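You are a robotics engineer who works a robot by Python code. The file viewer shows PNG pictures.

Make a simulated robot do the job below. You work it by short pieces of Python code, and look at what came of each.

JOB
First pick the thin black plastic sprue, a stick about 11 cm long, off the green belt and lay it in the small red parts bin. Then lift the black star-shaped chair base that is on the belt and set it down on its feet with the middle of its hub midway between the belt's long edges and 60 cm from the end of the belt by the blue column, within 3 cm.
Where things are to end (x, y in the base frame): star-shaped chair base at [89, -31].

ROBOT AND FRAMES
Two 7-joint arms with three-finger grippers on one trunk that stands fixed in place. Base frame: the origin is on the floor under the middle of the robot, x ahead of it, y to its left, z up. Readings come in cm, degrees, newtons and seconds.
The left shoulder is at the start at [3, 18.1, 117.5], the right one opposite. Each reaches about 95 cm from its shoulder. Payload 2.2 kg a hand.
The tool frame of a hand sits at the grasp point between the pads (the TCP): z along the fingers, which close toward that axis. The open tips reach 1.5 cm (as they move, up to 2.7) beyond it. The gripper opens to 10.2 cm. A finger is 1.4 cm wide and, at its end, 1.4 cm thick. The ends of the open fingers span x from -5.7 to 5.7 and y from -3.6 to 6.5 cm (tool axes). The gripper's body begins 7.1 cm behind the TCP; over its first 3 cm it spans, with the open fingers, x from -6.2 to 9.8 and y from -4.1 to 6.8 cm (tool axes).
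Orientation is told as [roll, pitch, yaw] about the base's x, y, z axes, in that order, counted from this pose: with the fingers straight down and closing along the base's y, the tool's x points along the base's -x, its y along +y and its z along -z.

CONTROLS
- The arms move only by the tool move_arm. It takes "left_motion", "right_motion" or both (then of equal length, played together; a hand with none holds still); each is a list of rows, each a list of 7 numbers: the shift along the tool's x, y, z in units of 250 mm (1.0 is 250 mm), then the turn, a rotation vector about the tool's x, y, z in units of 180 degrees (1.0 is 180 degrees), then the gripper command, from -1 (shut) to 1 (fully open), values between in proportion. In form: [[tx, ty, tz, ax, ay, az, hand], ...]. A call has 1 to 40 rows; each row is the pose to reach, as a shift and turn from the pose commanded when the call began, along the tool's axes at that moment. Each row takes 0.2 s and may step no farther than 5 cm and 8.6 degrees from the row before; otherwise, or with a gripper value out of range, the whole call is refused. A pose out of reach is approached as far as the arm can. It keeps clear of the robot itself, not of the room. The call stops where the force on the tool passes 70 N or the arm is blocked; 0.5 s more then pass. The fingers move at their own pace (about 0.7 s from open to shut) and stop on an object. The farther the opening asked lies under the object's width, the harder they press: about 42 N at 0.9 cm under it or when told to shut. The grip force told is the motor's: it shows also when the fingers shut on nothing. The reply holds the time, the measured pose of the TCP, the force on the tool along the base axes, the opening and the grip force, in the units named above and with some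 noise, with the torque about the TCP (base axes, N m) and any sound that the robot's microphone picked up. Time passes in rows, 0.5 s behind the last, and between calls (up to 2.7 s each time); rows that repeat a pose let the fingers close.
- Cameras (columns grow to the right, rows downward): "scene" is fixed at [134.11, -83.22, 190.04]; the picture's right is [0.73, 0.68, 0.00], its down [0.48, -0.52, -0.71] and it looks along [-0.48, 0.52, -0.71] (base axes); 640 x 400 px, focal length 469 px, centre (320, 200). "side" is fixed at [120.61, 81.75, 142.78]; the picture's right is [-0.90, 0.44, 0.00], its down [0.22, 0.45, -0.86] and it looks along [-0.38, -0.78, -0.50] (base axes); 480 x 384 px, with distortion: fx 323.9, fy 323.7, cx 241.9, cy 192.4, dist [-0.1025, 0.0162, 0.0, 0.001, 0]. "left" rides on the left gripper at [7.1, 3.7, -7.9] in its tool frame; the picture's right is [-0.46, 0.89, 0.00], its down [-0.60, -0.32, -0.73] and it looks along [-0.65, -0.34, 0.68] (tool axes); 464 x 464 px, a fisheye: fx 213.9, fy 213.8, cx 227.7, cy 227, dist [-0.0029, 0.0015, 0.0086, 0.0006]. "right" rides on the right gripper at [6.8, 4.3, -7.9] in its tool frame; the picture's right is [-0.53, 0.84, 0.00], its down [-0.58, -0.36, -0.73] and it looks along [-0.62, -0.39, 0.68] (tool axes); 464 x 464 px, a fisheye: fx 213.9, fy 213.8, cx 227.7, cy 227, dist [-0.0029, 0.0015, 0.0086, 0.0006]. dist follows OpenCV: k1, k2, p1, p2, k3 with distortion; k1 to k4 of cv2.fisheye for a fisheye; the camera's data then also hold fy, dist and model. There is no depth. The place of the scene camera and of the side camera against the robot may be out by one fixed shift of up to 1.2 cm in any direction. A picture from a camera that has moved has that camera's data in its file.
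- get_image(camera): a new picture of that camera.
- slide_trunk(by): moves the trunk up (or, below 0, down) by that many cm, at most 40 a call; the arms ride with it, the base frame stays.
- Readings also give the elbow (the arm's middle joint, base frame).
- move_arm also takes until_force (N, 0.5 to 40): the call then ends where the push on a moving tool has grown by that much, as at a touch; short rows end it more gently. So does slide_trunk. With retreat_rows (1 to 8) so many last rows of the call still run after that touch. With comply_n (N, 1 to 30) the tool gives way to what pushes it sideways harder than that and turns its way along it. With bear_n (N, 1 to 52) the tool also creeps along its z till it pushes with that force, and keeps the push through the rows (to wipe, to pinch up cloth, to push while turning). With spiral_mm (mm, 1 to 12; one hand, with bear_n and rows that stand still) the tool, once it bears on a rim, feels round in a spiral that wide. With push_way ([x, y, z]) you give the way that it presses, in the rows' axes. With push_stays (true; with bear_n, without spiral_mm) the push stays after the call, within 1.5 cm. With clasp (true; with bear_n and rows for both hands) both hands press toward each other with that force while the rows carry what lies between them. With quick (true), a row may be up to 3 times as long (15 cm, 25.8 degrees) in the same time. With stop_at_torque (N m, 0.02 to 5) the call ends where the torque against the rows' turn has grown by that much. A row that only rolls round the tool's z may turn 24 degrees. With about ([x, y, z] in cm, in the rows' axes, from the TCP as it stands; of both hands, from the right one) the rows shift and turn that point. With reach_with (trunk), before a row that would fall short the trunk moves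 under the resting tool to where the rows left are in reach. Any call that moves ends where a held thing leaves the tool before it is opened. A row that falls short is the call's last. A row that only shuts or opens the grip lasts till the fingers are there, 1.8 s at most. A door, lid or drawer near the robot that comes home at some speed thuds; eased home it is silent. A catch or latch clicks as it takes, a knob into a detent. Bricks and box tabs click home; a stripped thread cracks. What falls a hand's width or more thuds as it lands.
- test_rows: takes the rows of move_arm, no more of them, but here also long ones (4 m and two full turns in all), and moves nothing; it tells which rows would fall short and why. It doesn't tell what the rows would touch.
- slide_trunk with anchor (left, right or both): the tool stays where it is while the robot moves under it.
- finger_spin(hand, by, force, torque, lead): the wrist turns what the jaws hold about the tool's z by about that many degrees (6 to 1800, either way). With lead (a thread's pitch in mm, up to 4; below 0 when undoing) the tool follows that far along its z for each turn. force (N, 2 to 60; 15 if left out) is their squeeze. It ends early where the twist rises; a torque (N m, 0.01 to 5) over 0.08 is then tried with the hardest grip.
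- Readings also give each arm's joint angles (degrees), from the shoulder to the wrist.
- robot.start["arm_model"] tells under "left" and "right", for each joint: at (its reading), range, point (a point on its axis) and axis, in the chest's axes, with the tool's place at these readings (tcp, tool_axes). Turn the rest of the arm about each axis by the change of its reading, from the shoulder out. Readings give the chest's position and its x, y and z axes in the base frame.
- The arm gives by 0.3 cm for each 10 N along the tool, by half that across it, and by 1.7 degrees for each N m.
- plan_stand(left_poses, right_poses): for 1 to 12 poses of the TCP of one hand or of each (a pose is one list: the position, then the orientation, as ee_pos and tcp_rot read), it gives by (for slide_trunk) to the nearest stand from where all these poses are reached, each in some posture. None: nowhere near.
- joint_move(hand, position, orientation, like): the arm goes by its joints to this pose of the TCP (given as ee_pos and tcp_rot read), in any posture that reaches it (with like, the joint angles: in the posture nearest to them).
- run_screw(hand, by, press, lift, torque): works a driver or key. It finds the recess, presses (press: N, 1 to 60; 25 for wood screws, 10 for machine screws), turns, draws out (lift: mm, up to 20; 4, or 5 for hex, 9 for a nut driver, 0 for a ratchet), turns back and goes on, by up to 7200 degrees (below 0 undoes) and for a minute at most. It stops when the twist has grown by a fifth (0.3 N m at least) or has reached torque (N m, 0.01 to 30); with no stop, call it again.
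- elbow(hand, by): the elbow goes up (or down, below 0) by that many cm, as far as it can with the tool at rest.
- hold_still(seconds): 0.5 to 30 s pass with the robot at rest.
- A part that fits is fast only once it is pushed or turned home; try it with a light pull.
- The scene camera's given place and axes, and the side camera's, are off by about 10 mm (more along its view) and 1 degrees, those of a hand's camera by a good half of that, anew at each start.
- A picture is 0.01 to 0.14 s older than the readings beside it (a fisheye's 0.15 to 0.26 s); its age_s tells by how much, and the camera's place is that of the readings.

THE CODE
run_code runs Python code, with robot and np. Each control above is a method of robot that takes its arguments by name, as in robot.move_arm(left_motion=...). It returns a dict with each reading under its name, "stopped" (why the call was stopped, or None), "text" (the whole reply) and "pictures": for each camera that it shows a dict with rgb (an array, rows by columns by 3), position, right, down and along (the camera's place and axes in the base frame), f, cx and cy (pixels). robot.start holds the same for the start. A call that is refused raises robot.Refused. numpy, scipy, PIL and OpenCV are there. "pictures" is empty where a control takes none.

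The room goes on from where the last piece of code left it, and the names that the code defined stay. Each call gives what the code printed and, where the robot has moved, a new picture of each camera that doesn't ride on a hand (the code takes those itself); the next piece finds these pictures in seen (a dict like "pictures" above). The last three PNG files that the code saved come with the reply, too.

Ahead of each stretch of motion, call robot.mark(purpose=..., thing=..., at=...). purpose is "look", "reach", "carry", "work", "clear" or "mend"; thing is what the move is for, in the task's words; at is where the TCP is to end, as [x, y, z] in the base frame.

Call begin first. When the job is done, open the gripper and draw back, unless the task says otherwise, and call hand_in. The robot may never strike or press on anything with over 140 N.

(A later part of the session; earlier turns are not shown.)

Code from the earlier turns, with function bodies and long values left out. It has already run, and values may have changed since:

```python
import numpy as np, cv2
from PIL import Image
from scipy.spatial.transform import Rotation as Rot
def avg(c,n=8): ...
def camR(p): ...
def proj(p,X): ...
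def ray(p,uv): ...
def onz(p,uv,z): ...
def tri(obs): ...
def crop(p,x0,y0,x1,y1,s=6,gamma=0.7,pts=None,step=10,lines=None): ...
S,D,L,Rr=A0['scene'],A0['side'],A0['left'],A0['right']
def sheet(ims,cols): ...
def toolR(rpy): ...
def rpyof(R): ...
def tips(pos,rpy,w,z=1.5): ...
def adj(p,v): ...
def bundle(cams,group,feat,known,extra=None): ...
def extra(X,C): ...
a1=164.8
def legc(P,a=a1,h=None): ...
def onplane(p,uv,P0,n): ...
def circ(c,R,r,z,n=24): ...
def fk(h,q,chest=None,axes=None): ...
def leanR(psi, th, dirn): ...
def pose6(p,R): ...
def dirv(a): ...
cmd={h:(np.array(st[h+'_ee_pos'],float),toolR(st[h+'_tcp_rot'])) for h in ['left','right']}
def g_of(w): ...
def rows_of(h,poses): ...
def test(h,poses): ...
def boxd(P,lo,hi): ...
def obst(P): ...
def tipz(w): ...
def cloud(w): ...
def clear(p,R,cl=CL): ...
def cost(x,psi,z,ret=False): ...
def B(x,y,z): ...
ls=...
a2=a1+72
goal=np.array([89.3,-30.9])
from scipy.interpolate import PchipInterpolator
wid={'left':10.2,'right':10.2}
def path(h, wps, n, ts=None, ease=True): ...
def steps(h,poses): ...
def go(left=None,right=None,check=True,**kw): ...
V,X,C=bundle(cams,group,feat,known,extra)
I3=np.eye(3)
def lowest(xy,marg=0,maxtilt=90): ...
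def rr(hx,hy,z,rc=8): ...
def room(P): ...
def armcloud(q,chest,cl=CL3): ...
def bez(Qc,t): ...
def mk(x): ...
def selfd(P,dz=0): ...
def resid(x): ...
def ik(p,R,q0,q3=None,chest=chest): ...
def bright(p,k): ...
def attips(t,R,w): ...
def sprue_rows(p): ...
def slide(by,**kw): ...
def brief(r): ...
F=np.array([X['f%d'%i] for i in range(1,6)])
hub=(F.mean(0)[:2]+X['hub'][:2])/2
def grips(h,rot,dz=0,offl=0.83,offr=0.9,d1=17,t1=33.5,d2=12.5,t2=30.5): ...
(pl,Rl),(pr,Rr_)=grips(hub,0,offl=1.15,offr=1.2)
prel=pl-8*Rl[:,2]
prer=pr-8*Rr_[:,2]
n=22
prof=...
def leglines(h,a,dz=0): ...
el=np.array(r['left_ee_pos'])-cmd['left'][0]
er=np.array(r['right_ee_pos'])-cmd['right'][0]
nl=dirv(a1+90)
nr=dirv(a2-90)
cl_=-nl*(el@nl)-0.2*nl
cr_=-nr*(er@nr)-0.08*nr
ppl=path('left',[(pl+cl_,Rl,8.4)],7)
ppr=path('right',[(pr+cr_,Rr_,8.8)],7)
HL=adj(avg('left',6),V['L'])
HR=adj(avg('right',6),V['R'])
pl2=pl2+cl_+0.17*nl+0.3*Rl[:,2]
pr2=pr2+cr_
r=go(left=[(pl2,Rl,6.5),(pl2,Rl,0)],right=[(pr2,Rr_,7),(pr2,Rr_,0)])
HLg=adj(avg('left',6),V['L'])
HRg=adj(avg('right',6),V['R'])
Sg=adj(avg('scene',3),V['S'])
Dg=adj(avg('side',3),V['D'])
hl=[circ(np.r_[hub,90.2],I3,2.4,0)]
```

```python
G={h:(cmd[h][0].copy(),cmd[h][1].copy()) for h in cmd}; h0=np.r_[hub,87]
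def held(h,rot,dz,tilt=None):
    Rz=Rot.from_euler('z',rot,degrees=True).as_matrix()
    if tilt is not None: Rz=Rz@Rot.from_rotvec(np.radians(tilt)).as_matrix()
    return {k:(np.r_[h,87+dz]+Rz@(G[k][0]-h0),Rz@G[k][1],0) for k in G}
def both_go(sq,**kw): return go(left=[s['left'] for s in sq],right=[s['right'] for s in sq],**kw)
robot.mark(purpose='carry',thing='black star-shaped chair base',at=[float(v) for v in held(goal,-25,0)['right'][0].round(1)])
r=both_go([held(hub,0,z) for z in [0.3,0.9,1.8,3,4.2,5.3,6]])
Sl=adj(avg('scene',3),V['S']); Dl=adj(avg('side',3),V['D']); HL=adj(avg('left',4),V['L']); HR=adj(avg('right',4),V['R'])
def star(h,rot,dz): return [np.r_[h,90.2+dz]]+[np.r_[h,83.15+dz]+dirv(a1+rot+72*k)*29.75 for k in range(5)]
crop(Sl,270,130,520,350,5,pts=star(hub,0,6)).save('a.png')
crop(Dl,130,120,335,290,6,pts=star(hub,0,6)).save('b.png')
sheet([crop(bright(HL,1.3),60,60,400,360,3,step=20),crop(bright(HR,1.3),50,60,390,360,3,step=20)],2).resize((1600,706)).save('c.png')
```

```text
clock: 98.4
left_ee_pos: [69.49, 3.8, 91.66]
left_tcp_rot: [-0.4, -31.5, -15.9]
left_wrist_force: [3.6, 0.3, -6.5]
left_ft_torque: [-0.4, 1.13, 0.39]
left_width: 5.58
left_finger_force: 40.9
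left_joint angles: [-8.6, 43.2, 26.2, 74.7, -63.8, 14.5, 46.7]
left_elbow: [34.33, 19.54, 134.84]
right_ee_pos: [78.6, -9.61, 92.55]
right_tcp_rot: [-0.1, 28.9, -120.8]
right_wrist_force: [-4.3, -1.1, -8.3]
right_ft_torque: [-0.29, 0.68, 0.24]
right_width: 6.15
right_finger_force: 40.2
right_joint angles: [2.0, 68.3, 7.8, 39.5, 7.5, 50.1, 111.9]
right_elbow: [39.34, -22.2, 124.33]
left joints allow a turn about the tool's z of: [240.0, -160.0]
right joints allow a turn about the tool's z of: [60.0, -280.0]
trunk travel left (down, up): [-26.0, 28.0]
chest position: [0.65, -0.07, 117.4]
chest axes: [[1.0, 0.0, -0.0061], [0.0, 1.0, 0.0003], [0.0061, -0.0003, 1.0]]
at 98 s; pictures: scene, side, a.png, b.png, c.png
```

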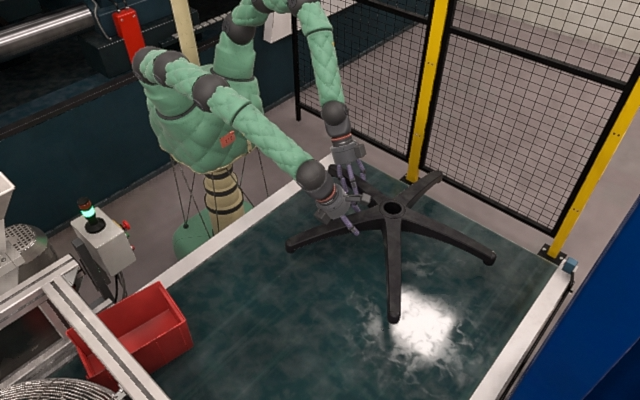

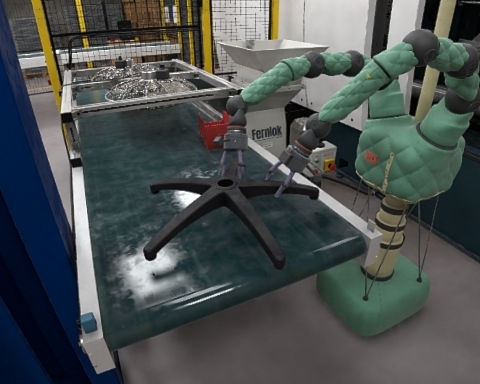

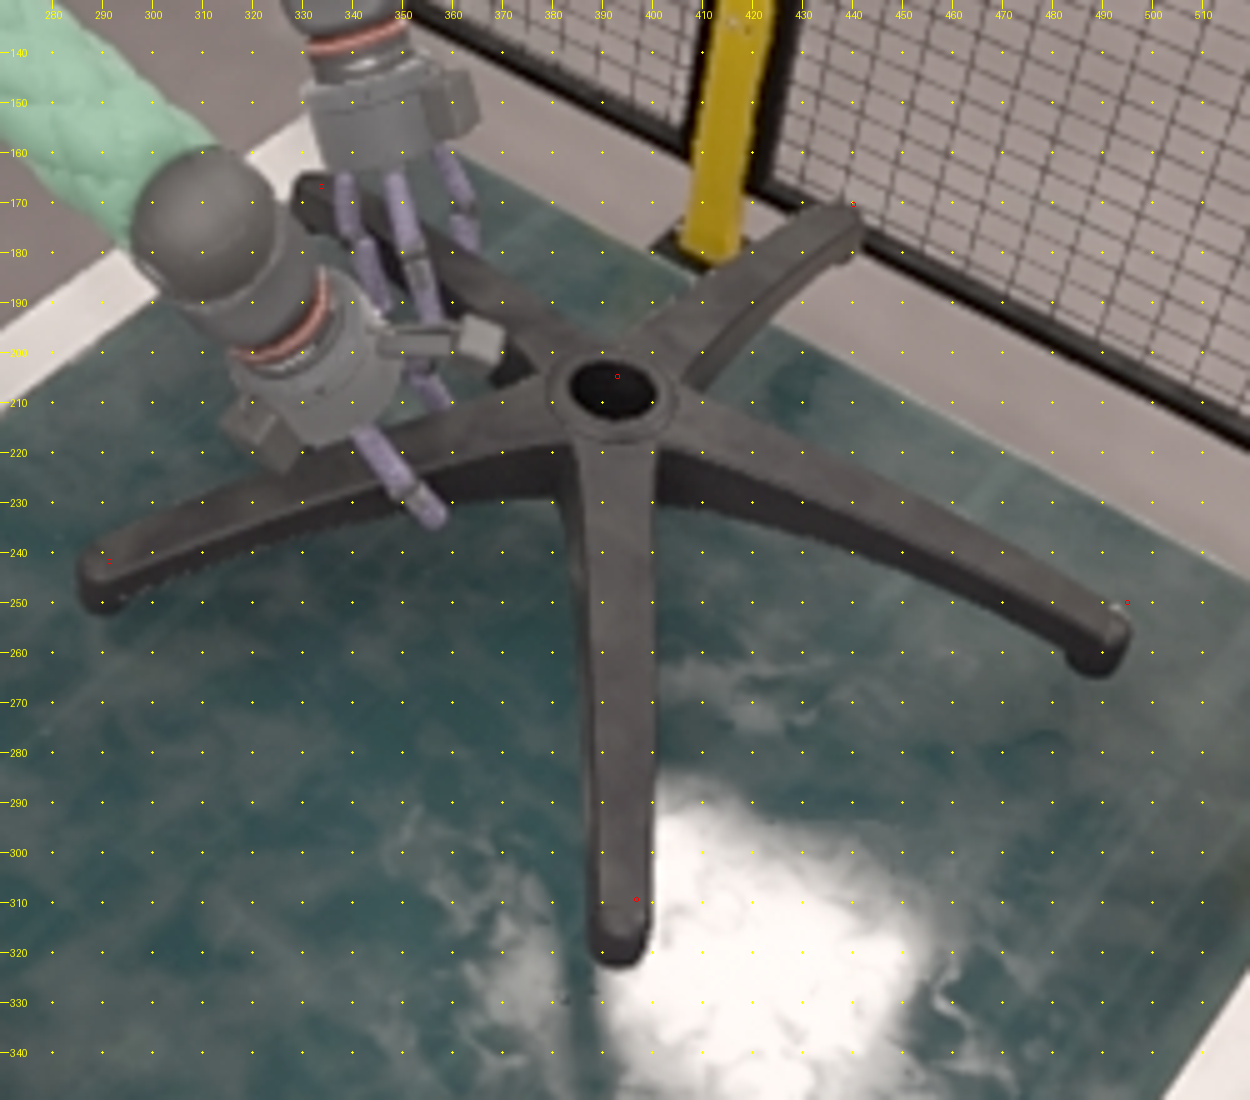

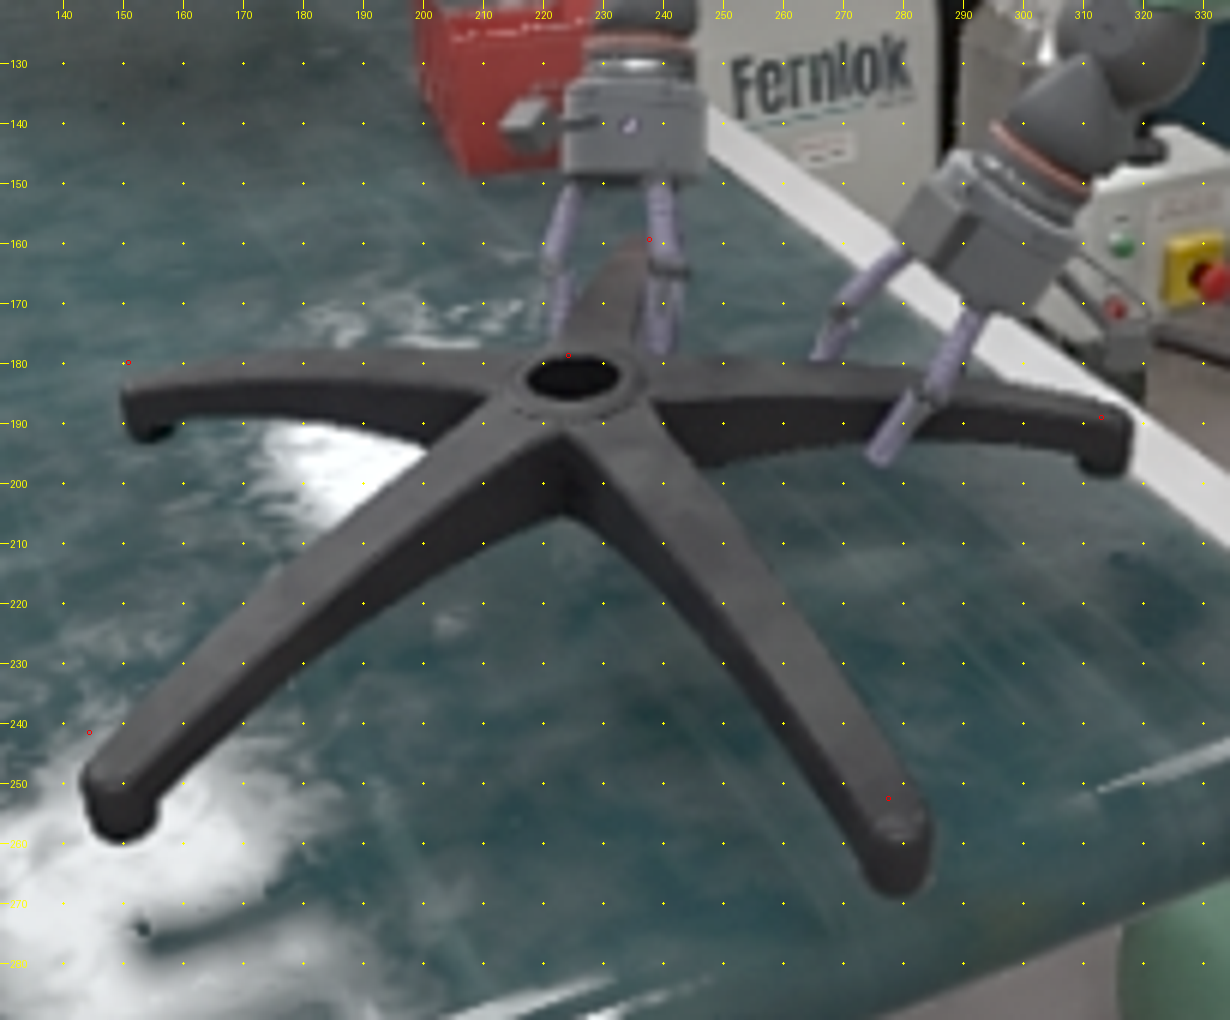

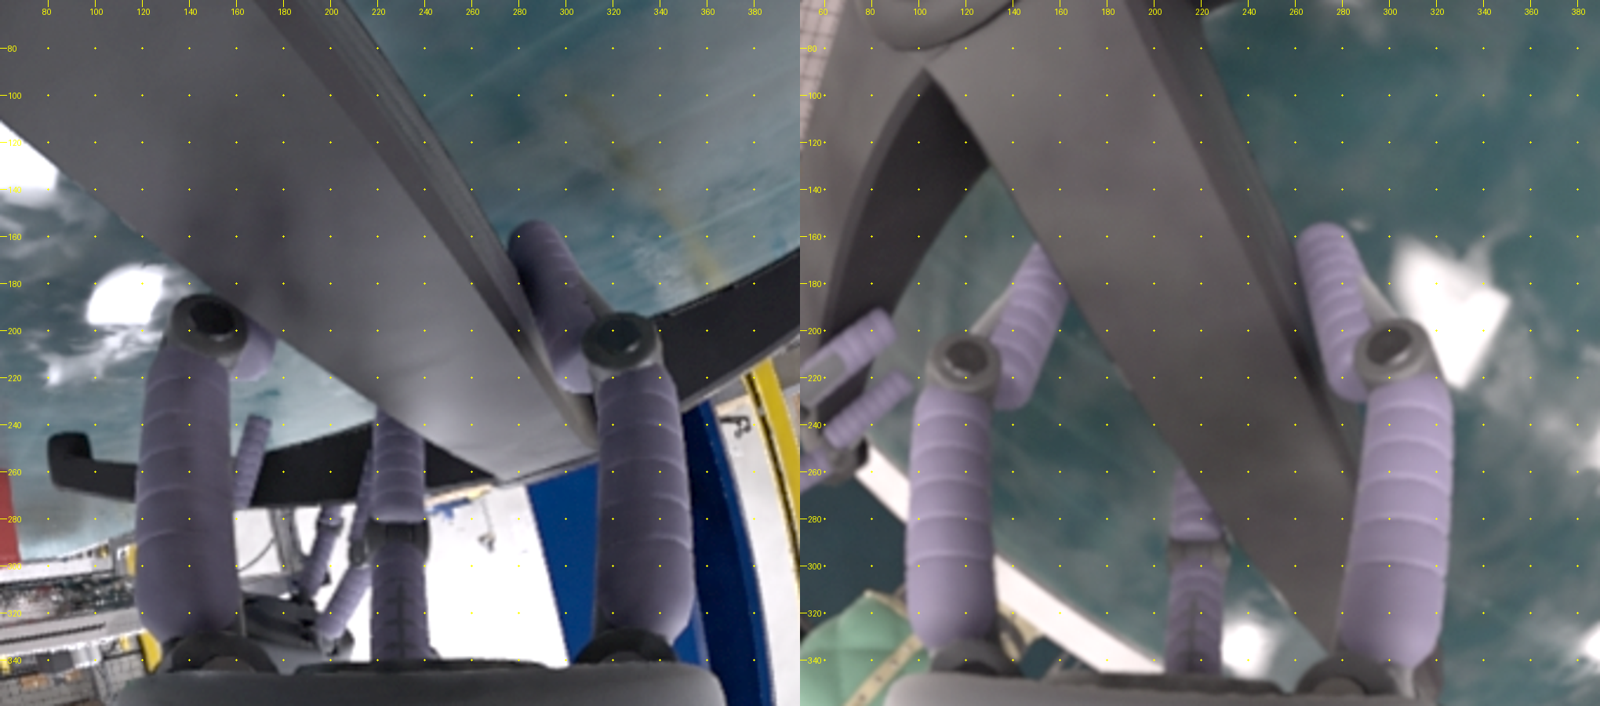

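```python
goal=np.array([89.5,-30.8]); rotf=-24; tl=dirv(-69)*2.0
n=20; t=np.arange(1,n+1)/n; ss=t-0.85*np.sin(2*np.pi*t)/(2*np.pi)
zz=PchipInterpolator([0,.25,.7,1],[6,7.5,7.5,4.5])(t)
sq=[held(hub+(goal-hub)*s,rotf*s,z,tl*min(1,4*t_)) for s,z,t_ in zip(ss,zz,t)]
down=[held(goal,rotf,z,tl*k) for z,k in [(3.6,1),(2.7,1),(2.0,1),(1.5,1),(1.1,.85),(0.7,.55),(0.35,.25),(0,0)]]
print(robot.test_rows(left_motion=rows_of('left',[s['left'] for s in sq+down]),right_motion=rows_of('right',[s['right'] for s in sq+down]))['text'])
r=both_go(sq)
Sl=adj(avg('scene',3),V['S']); Dl=adj(avg('side',3),V['D'])
crop(Sl,140,170,460,400,5,pts=star(goal,rotf,3.2)).save('a.png')
crop(Dl,110,90,300,240,7,pts=star(goal,rotf,3.2)).save('b.png')
```

```text
every row is in reach
clock: 102.8
left_ee_pos: [75.83, -20.76, 90.2]
left_tcp_rot: [0.6, -33.6, -40.1]
left_wrist_force: [1.9, -0.5, -4.1]
left_ft_torque: [-0.34, 1.17, 0.16]
left_width: 5.58
left_finger_force: 40.5
left_joint angles: [-22.8, 85.6, -2.9, 44.1, -15.0, 29.0, -10.3]
left_elbow: [37.96, 4.21, 122.41]
right_ee_pos: [78.71, -36.74, 91.23]
right_tcp_rot: [2.7, 30.6, -143.8]
right_wrist_force: [-1.8, 0.5, -11.9]
right_ft_torque: [0.0, 0.61, 0.11]
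right_width: 6.1
right_finger_force: 39.9
right_joint angles: [21.1, 63.7, 7.0, 39.1, 9.5, 44.7, 113.3]
right_elbow: [36.26, -33.72, 123.37]
left joints allow a turn about the tool's z of: [160.0, -180.0]
right joints allow a turn about the tool's z of: [60.0, -280.0]
trunk travel left (down, up): [-26.0, 28.0]
chest position: [0.83, -0.31, 117.42]
chest axes: [[1.0, 0.0, -0.0064], [0.0, 1.0, 0.0027], [0.0064, -0.0027, 1.0]]
at 103 s; pictures: scene, side, a.png, b.png
```

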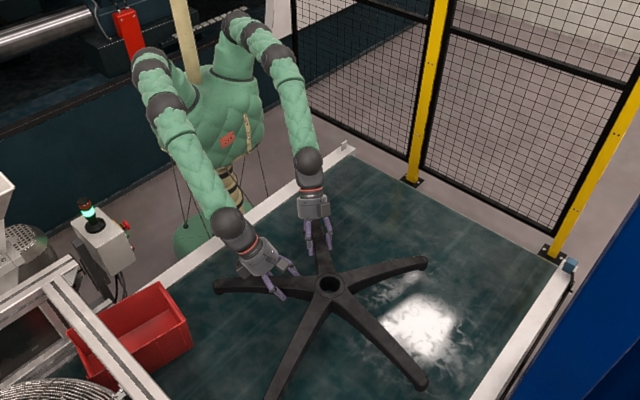

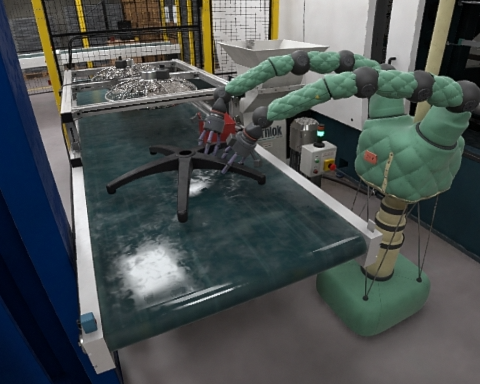

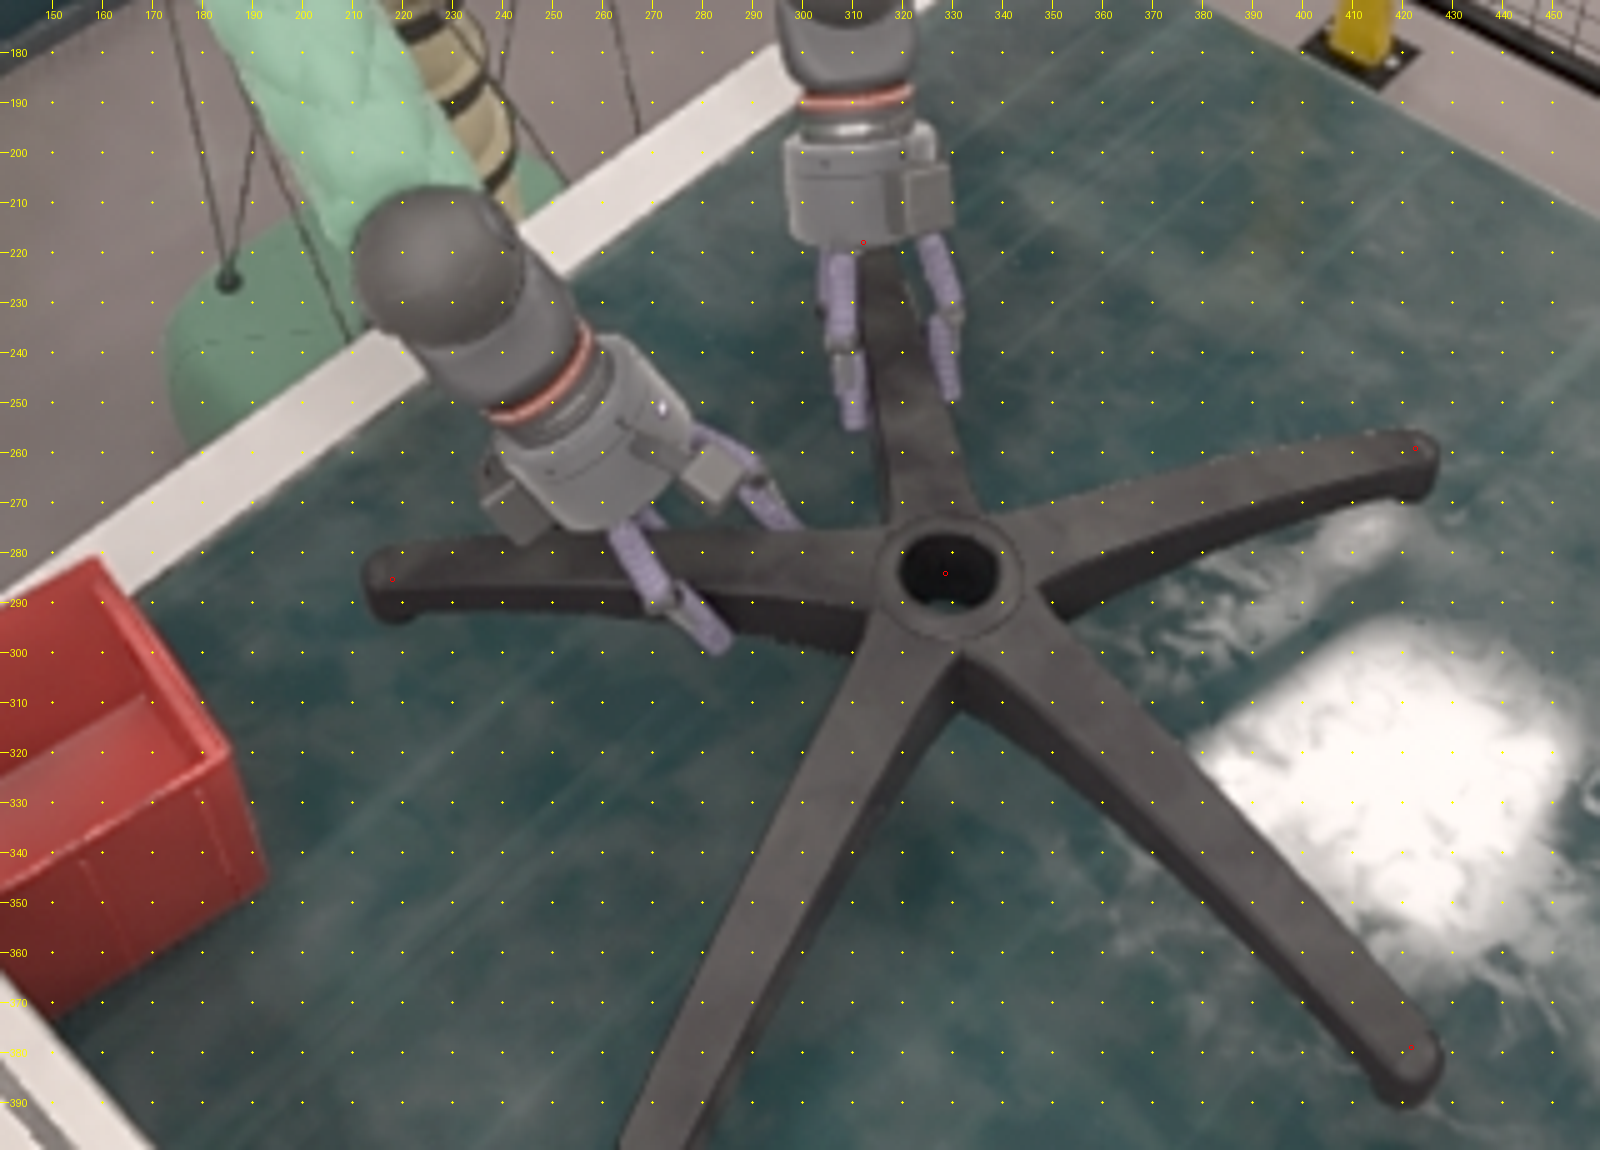

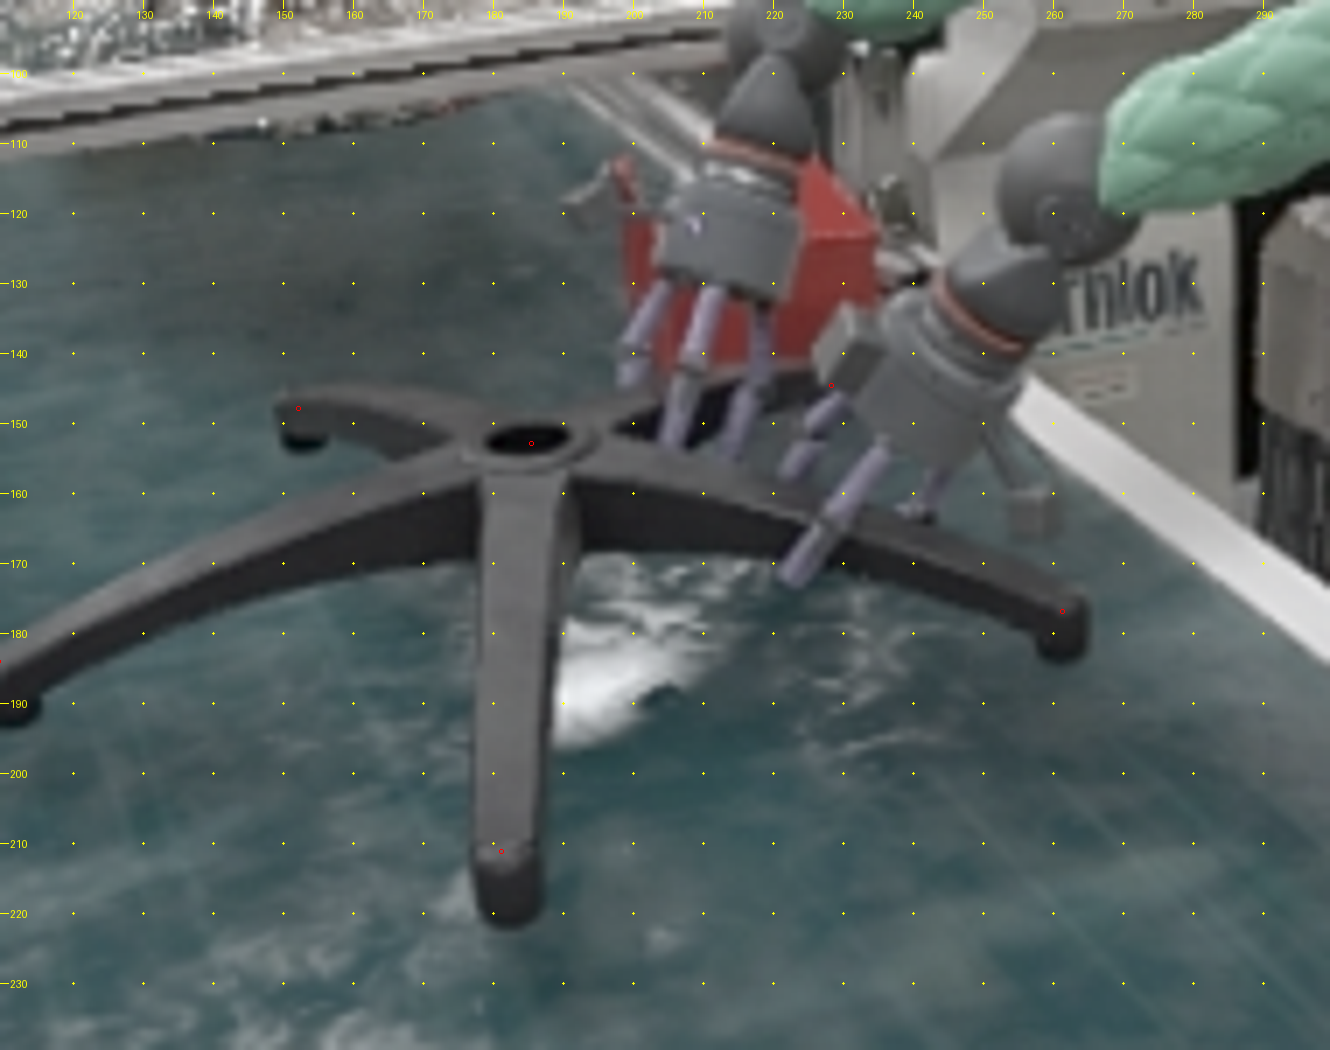

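```python
print(tri([(Sl,(329.2,284)),(Dl,(184.8,152.2))]))
g2=goal+[-0.35,-0.05]
down=[held(goal+(g2-goal)*s,rotf,z,tl*k) for z,k,s in [(3.8,1,.3),(2.9,1,.7),(2.1,1,1),(1.55,1,1),(1.1,.85,1),(0.7,.55,1),(0.3,.25,1),(-0.05,0,1)]]
r=both_go(down)
Sl=adj(avg('scene',3),V['S']); Dl=adj(avg('side',3),V['D'])
sheet([crop(Sl,190,190,450,400,3,pts=star([89.3,-30.9],rotf,0),step=20),crop(Dl,95,110,285,240,5,pts=star([89.3,-30.9],rotf,0))],2).save('a.png')
```

```text
(array([ 89.71, -30.83,  93.71]), [array([-0.1, -0.1]), array([-0.,  0.])])
clock: 104.9
left_ee_pos: [75.78, -20.93, 86.65]
left_tcp_rot: [2.6, -34.3, -41.5]
left_wrist_force: [0.4, 0.9, 0.4]
left_ft_torque: [-0.06, -0.61, -0.04]
left_width: 5.58
left_finger_force: 39.7
left_joint angles: [-22.2, 89.1, -1.8, 41.9, -18.4, 25.8, -8.5]
left_elbow: [37.89, 3.83, 119.89]
right_ee_pos: [78.35, -36.89, 87.52]
right_tcp_rot: [2.7, 31.8, -143.8]
right_wrist_force: [-3.8, -4.1, -6.7]
right_ft_torque: [0.31, -0.49, 0.17]
right_width: 6.1
right_finger_force: 39.5
right_joint angles: [22.5, 67.3, 7.5, 37.3, 12.0, 42.4, 110.1]
right_elbow: [36.57, -34.22, 120.69]
left joints allow a turn about the tool's z of: [160.0, -180.0]
right joints allow a turn about the tool's z of: [60.0, -280.0]
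trunk travel left (down, up): [-26.0, 28.0]
chest position: [0.68, -0.24, 117.45]
chest axes: [[1.0, -0.0001, -0.0046], [0.0001, 1.0, 0.0025], [0.0046, -0.0025, 1.0]]
at 105 s; pictures: scene, side, a.png
```

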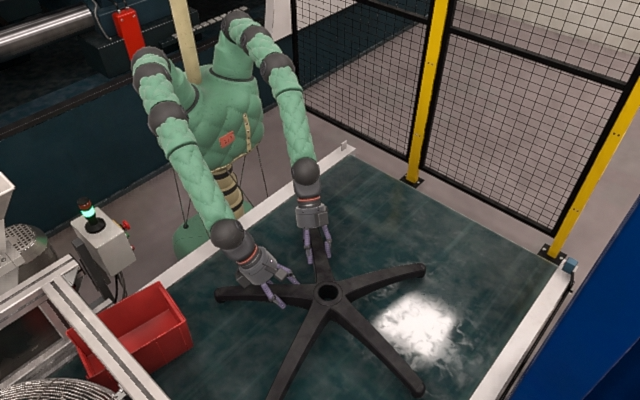

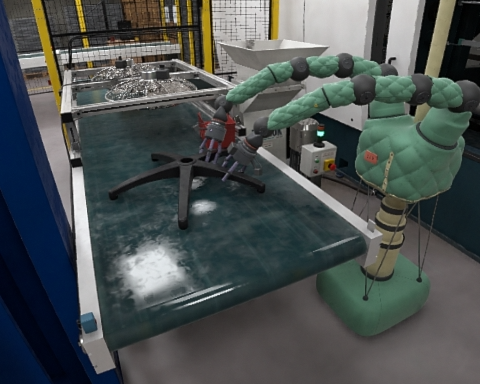

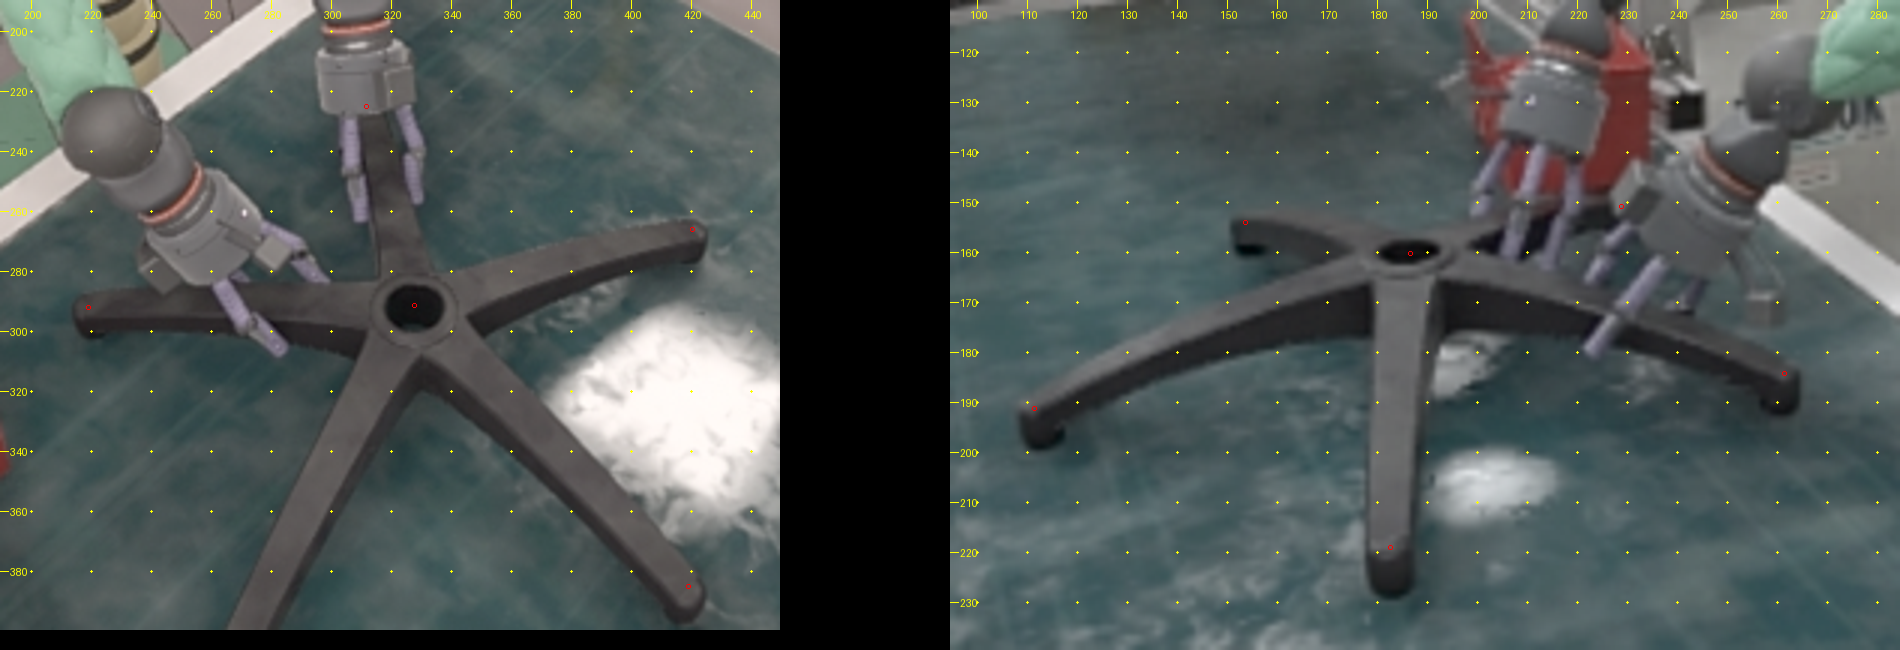

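```python
s0=held(g2,rotf,-0.3)
endp={'left':np.array([61,-6,107.]),'right':np.array([63,-42,108.])}
robot.mark(purpose='clear',thing='black star-shaped chair base',at=[63,-42,108])
out={}
for k,a_,w in [('left',a1+rotf+90,8.6),('right',a2+rotf-90,9.0)]:
    p,R,_=s0[k]; p2=p+0.33*dirv(a_)
    sv=cmd[k],wid[k]; cmd[k]=(p2,R); wid[k]=w
    rest=path(k,[(p2-8*R[:,2],R,w),(endp[k],R,10.2)],12); cmd[k],wid[k]=sv
    out[k]=[(p,R,0),(p,R,w)]+rest
r=go(left=out['left'],right=out['right'])
Sl=adj(avg('scene',6),V['S']); Dl=adj(avg('side',6),V['D']); HR=adj(avg('right',4),V['R'])
sheet([crop(Sl,280,245,380,345,8,pts=[[89,-31,90.2]]),crop(Dl,140,115,240,215,8,pts=[[89,-31,90.2]])],2).save('a.png')
crop(HR,0,0,464,400,3,step=40,lines=ls[:1]).save('b.png')
df=lambda p,q: np.clip(np.abs(p['rgb'].astype(int)-q['rgb'].astype(int))*3,0,255).astype(np.uint8)
sheet([Image.fromarray(df(Sl,S)).resize((960,600)),Image.fromarray(df(Dl,D)).resize((750,600))],2).save('c.png')
```

```text
clock: 109.7
left_ee_pos: [60.91, -5.8, 107.13]
left_tcp_rot: [1.0, -33.6, -41.2]
left_wrist_force: [-0.3, 0.2, -0.4]
left_ft_torque: [0.0, -0.01, 0.01]
left_width: 9.94
left_finger_force: 0.0
left_joint angles: [-20.6, 32.5, 10.6, 96.4, -21.8, 16.7, -5.5]
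left_elbow: [27.01, 19.1, 145.76]
right_ee_pos: [63.27, -41.92, 107.78]
right_tcp_rot: [1.4, 30.3, -144.8]
right_wrist_force: [-0.3, 0.6, 0.4]
right_ft_torque: [-0.03, 0.0, -0.01]
right_width: 9.99
right_finger_force: 0.1
right_joint angles: [26.1, 23.4, 15.8, 72.6, 12.6, 44.8, 107.2]
right_elbow: [22.97, -37.23, 141.98]
left joints allow a turn about the tool's z of: [170.0, -180.0]
right joints allow a turn about the tool's z of: [60.0, -280.0]
trunk travel left (down, up): [-26.0, 28.0]
chest position: [0.41, -0.1, 117.5]
chest axes: [[1.0, 0.0, -0.0034], [0.0, 1.0, 0.0015], [0.0034, -0.0015, 1.0]]
at 110 s; pictures: scene, side, a.png, b.png, c.png
```

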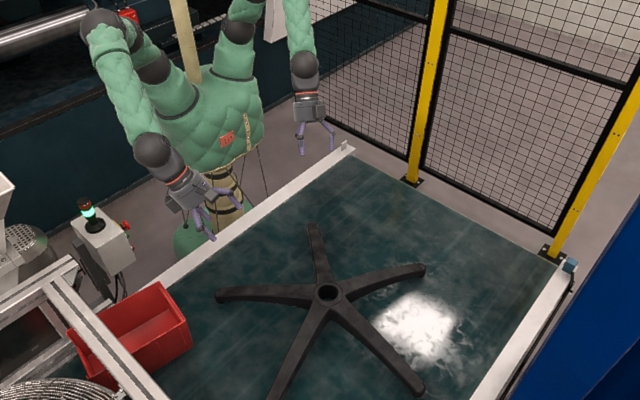

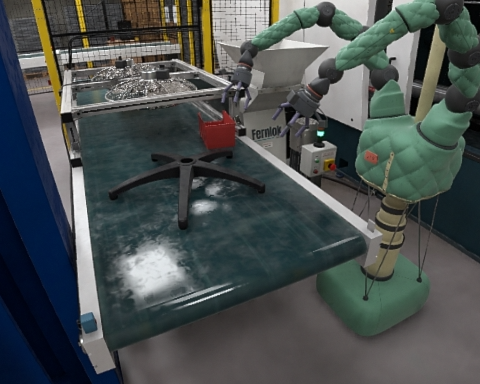

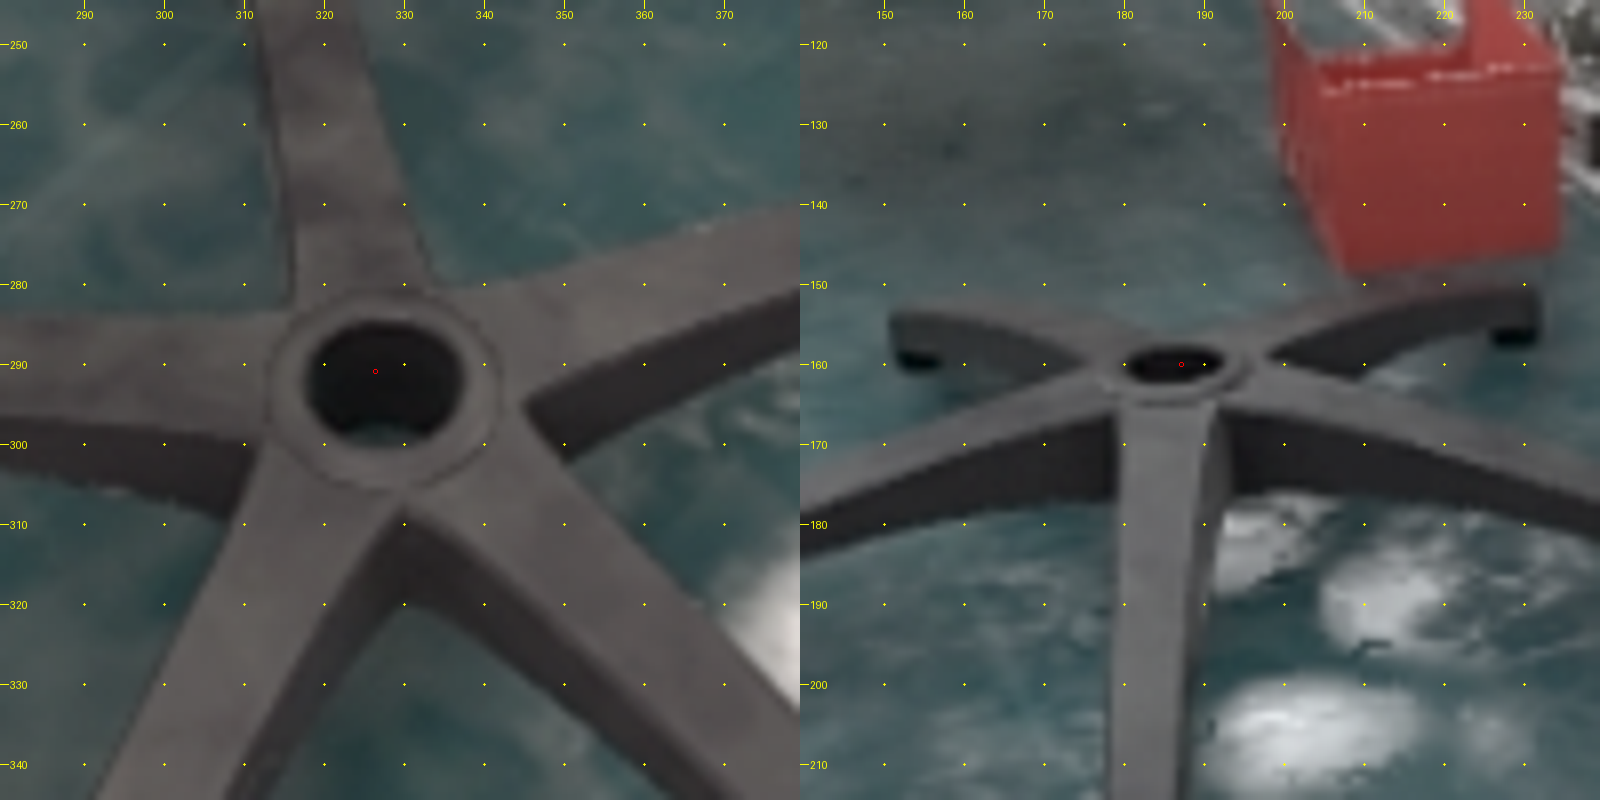

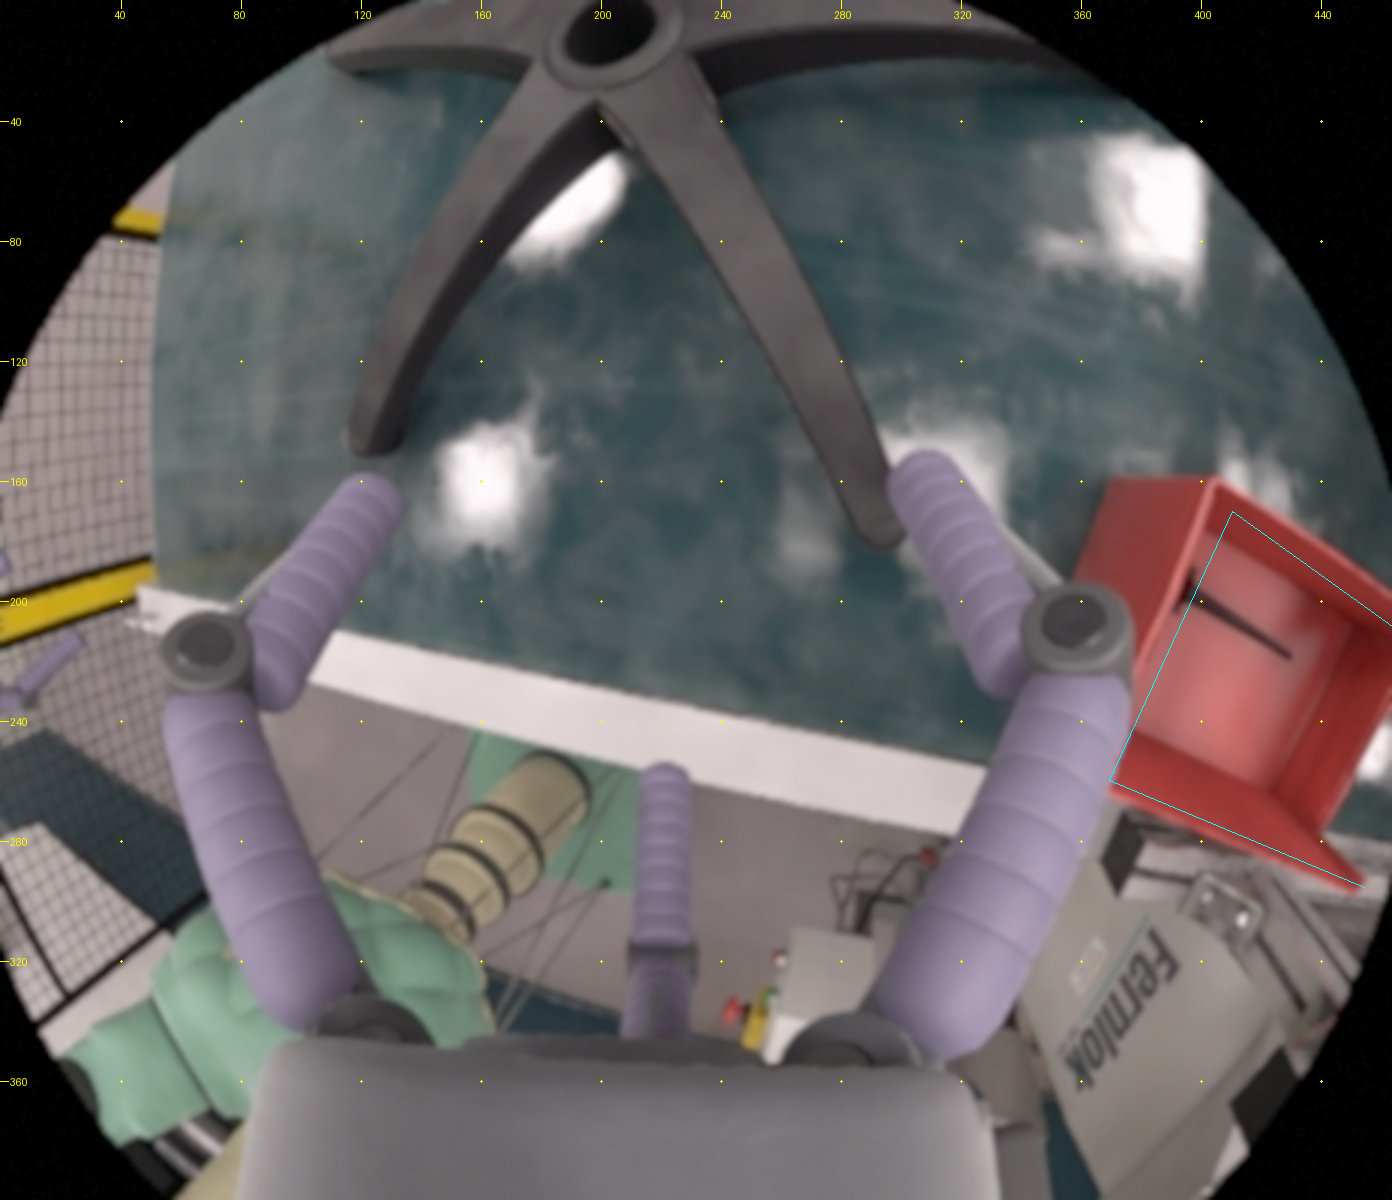

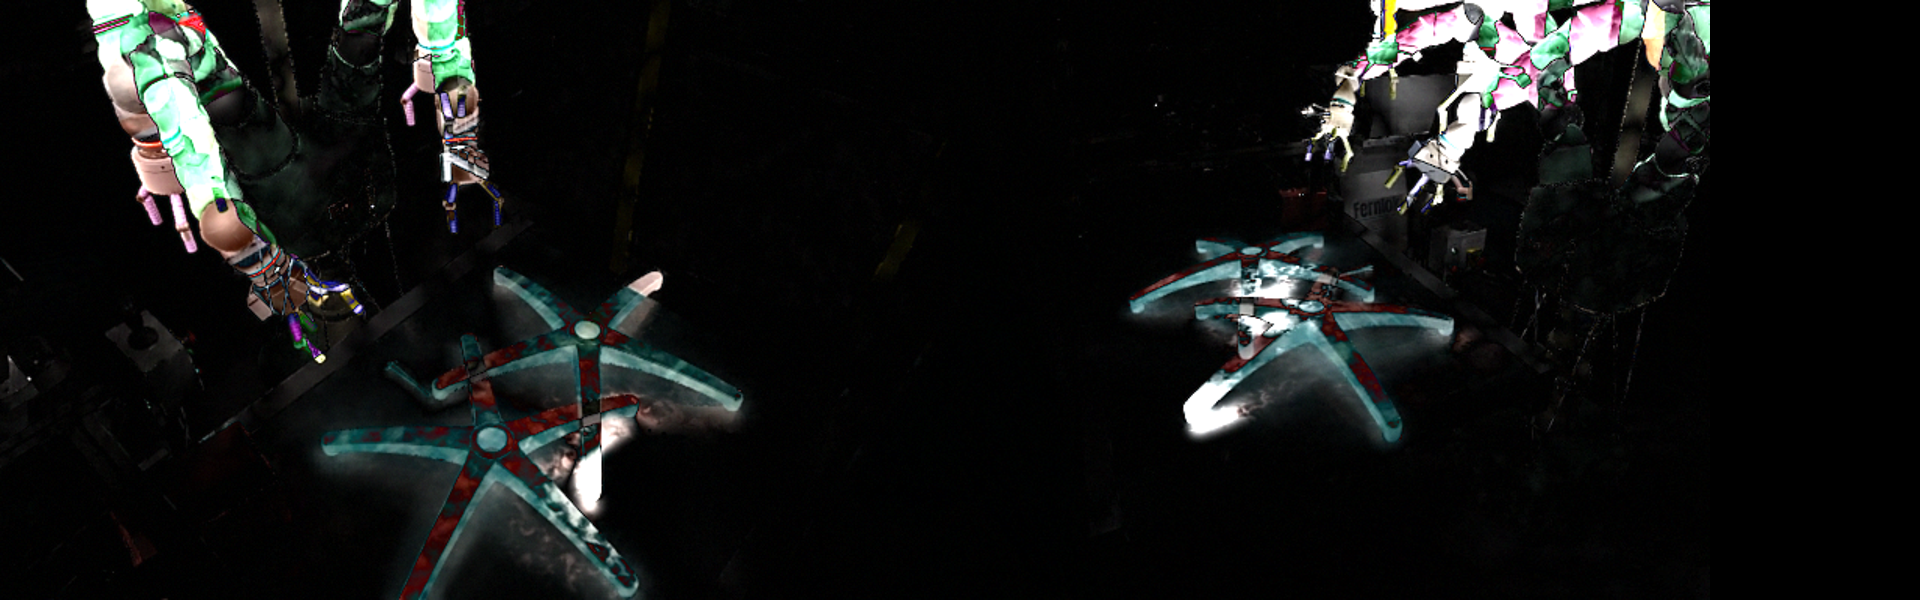

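```python
Hf,e=tri([(Sl,(327.6,292.5)),(Dl,(186.4,160.1))]); print(Hf,e,'belt mid x',(X['nri'][0]+X['fri'][0])/2,'from end',X['nri'][1]-Hf[1])
```

```text
[ 89.38 -31.1   90.15] [array([-0.3, -0.3]), array([-0.2,  0.1])] belt mid x 89.78893202567934 from end 60.44374994097686
at 110 s; pictures: none, as the robot has not moved
```

Request:
hand_in()

```text
Handed in.
```

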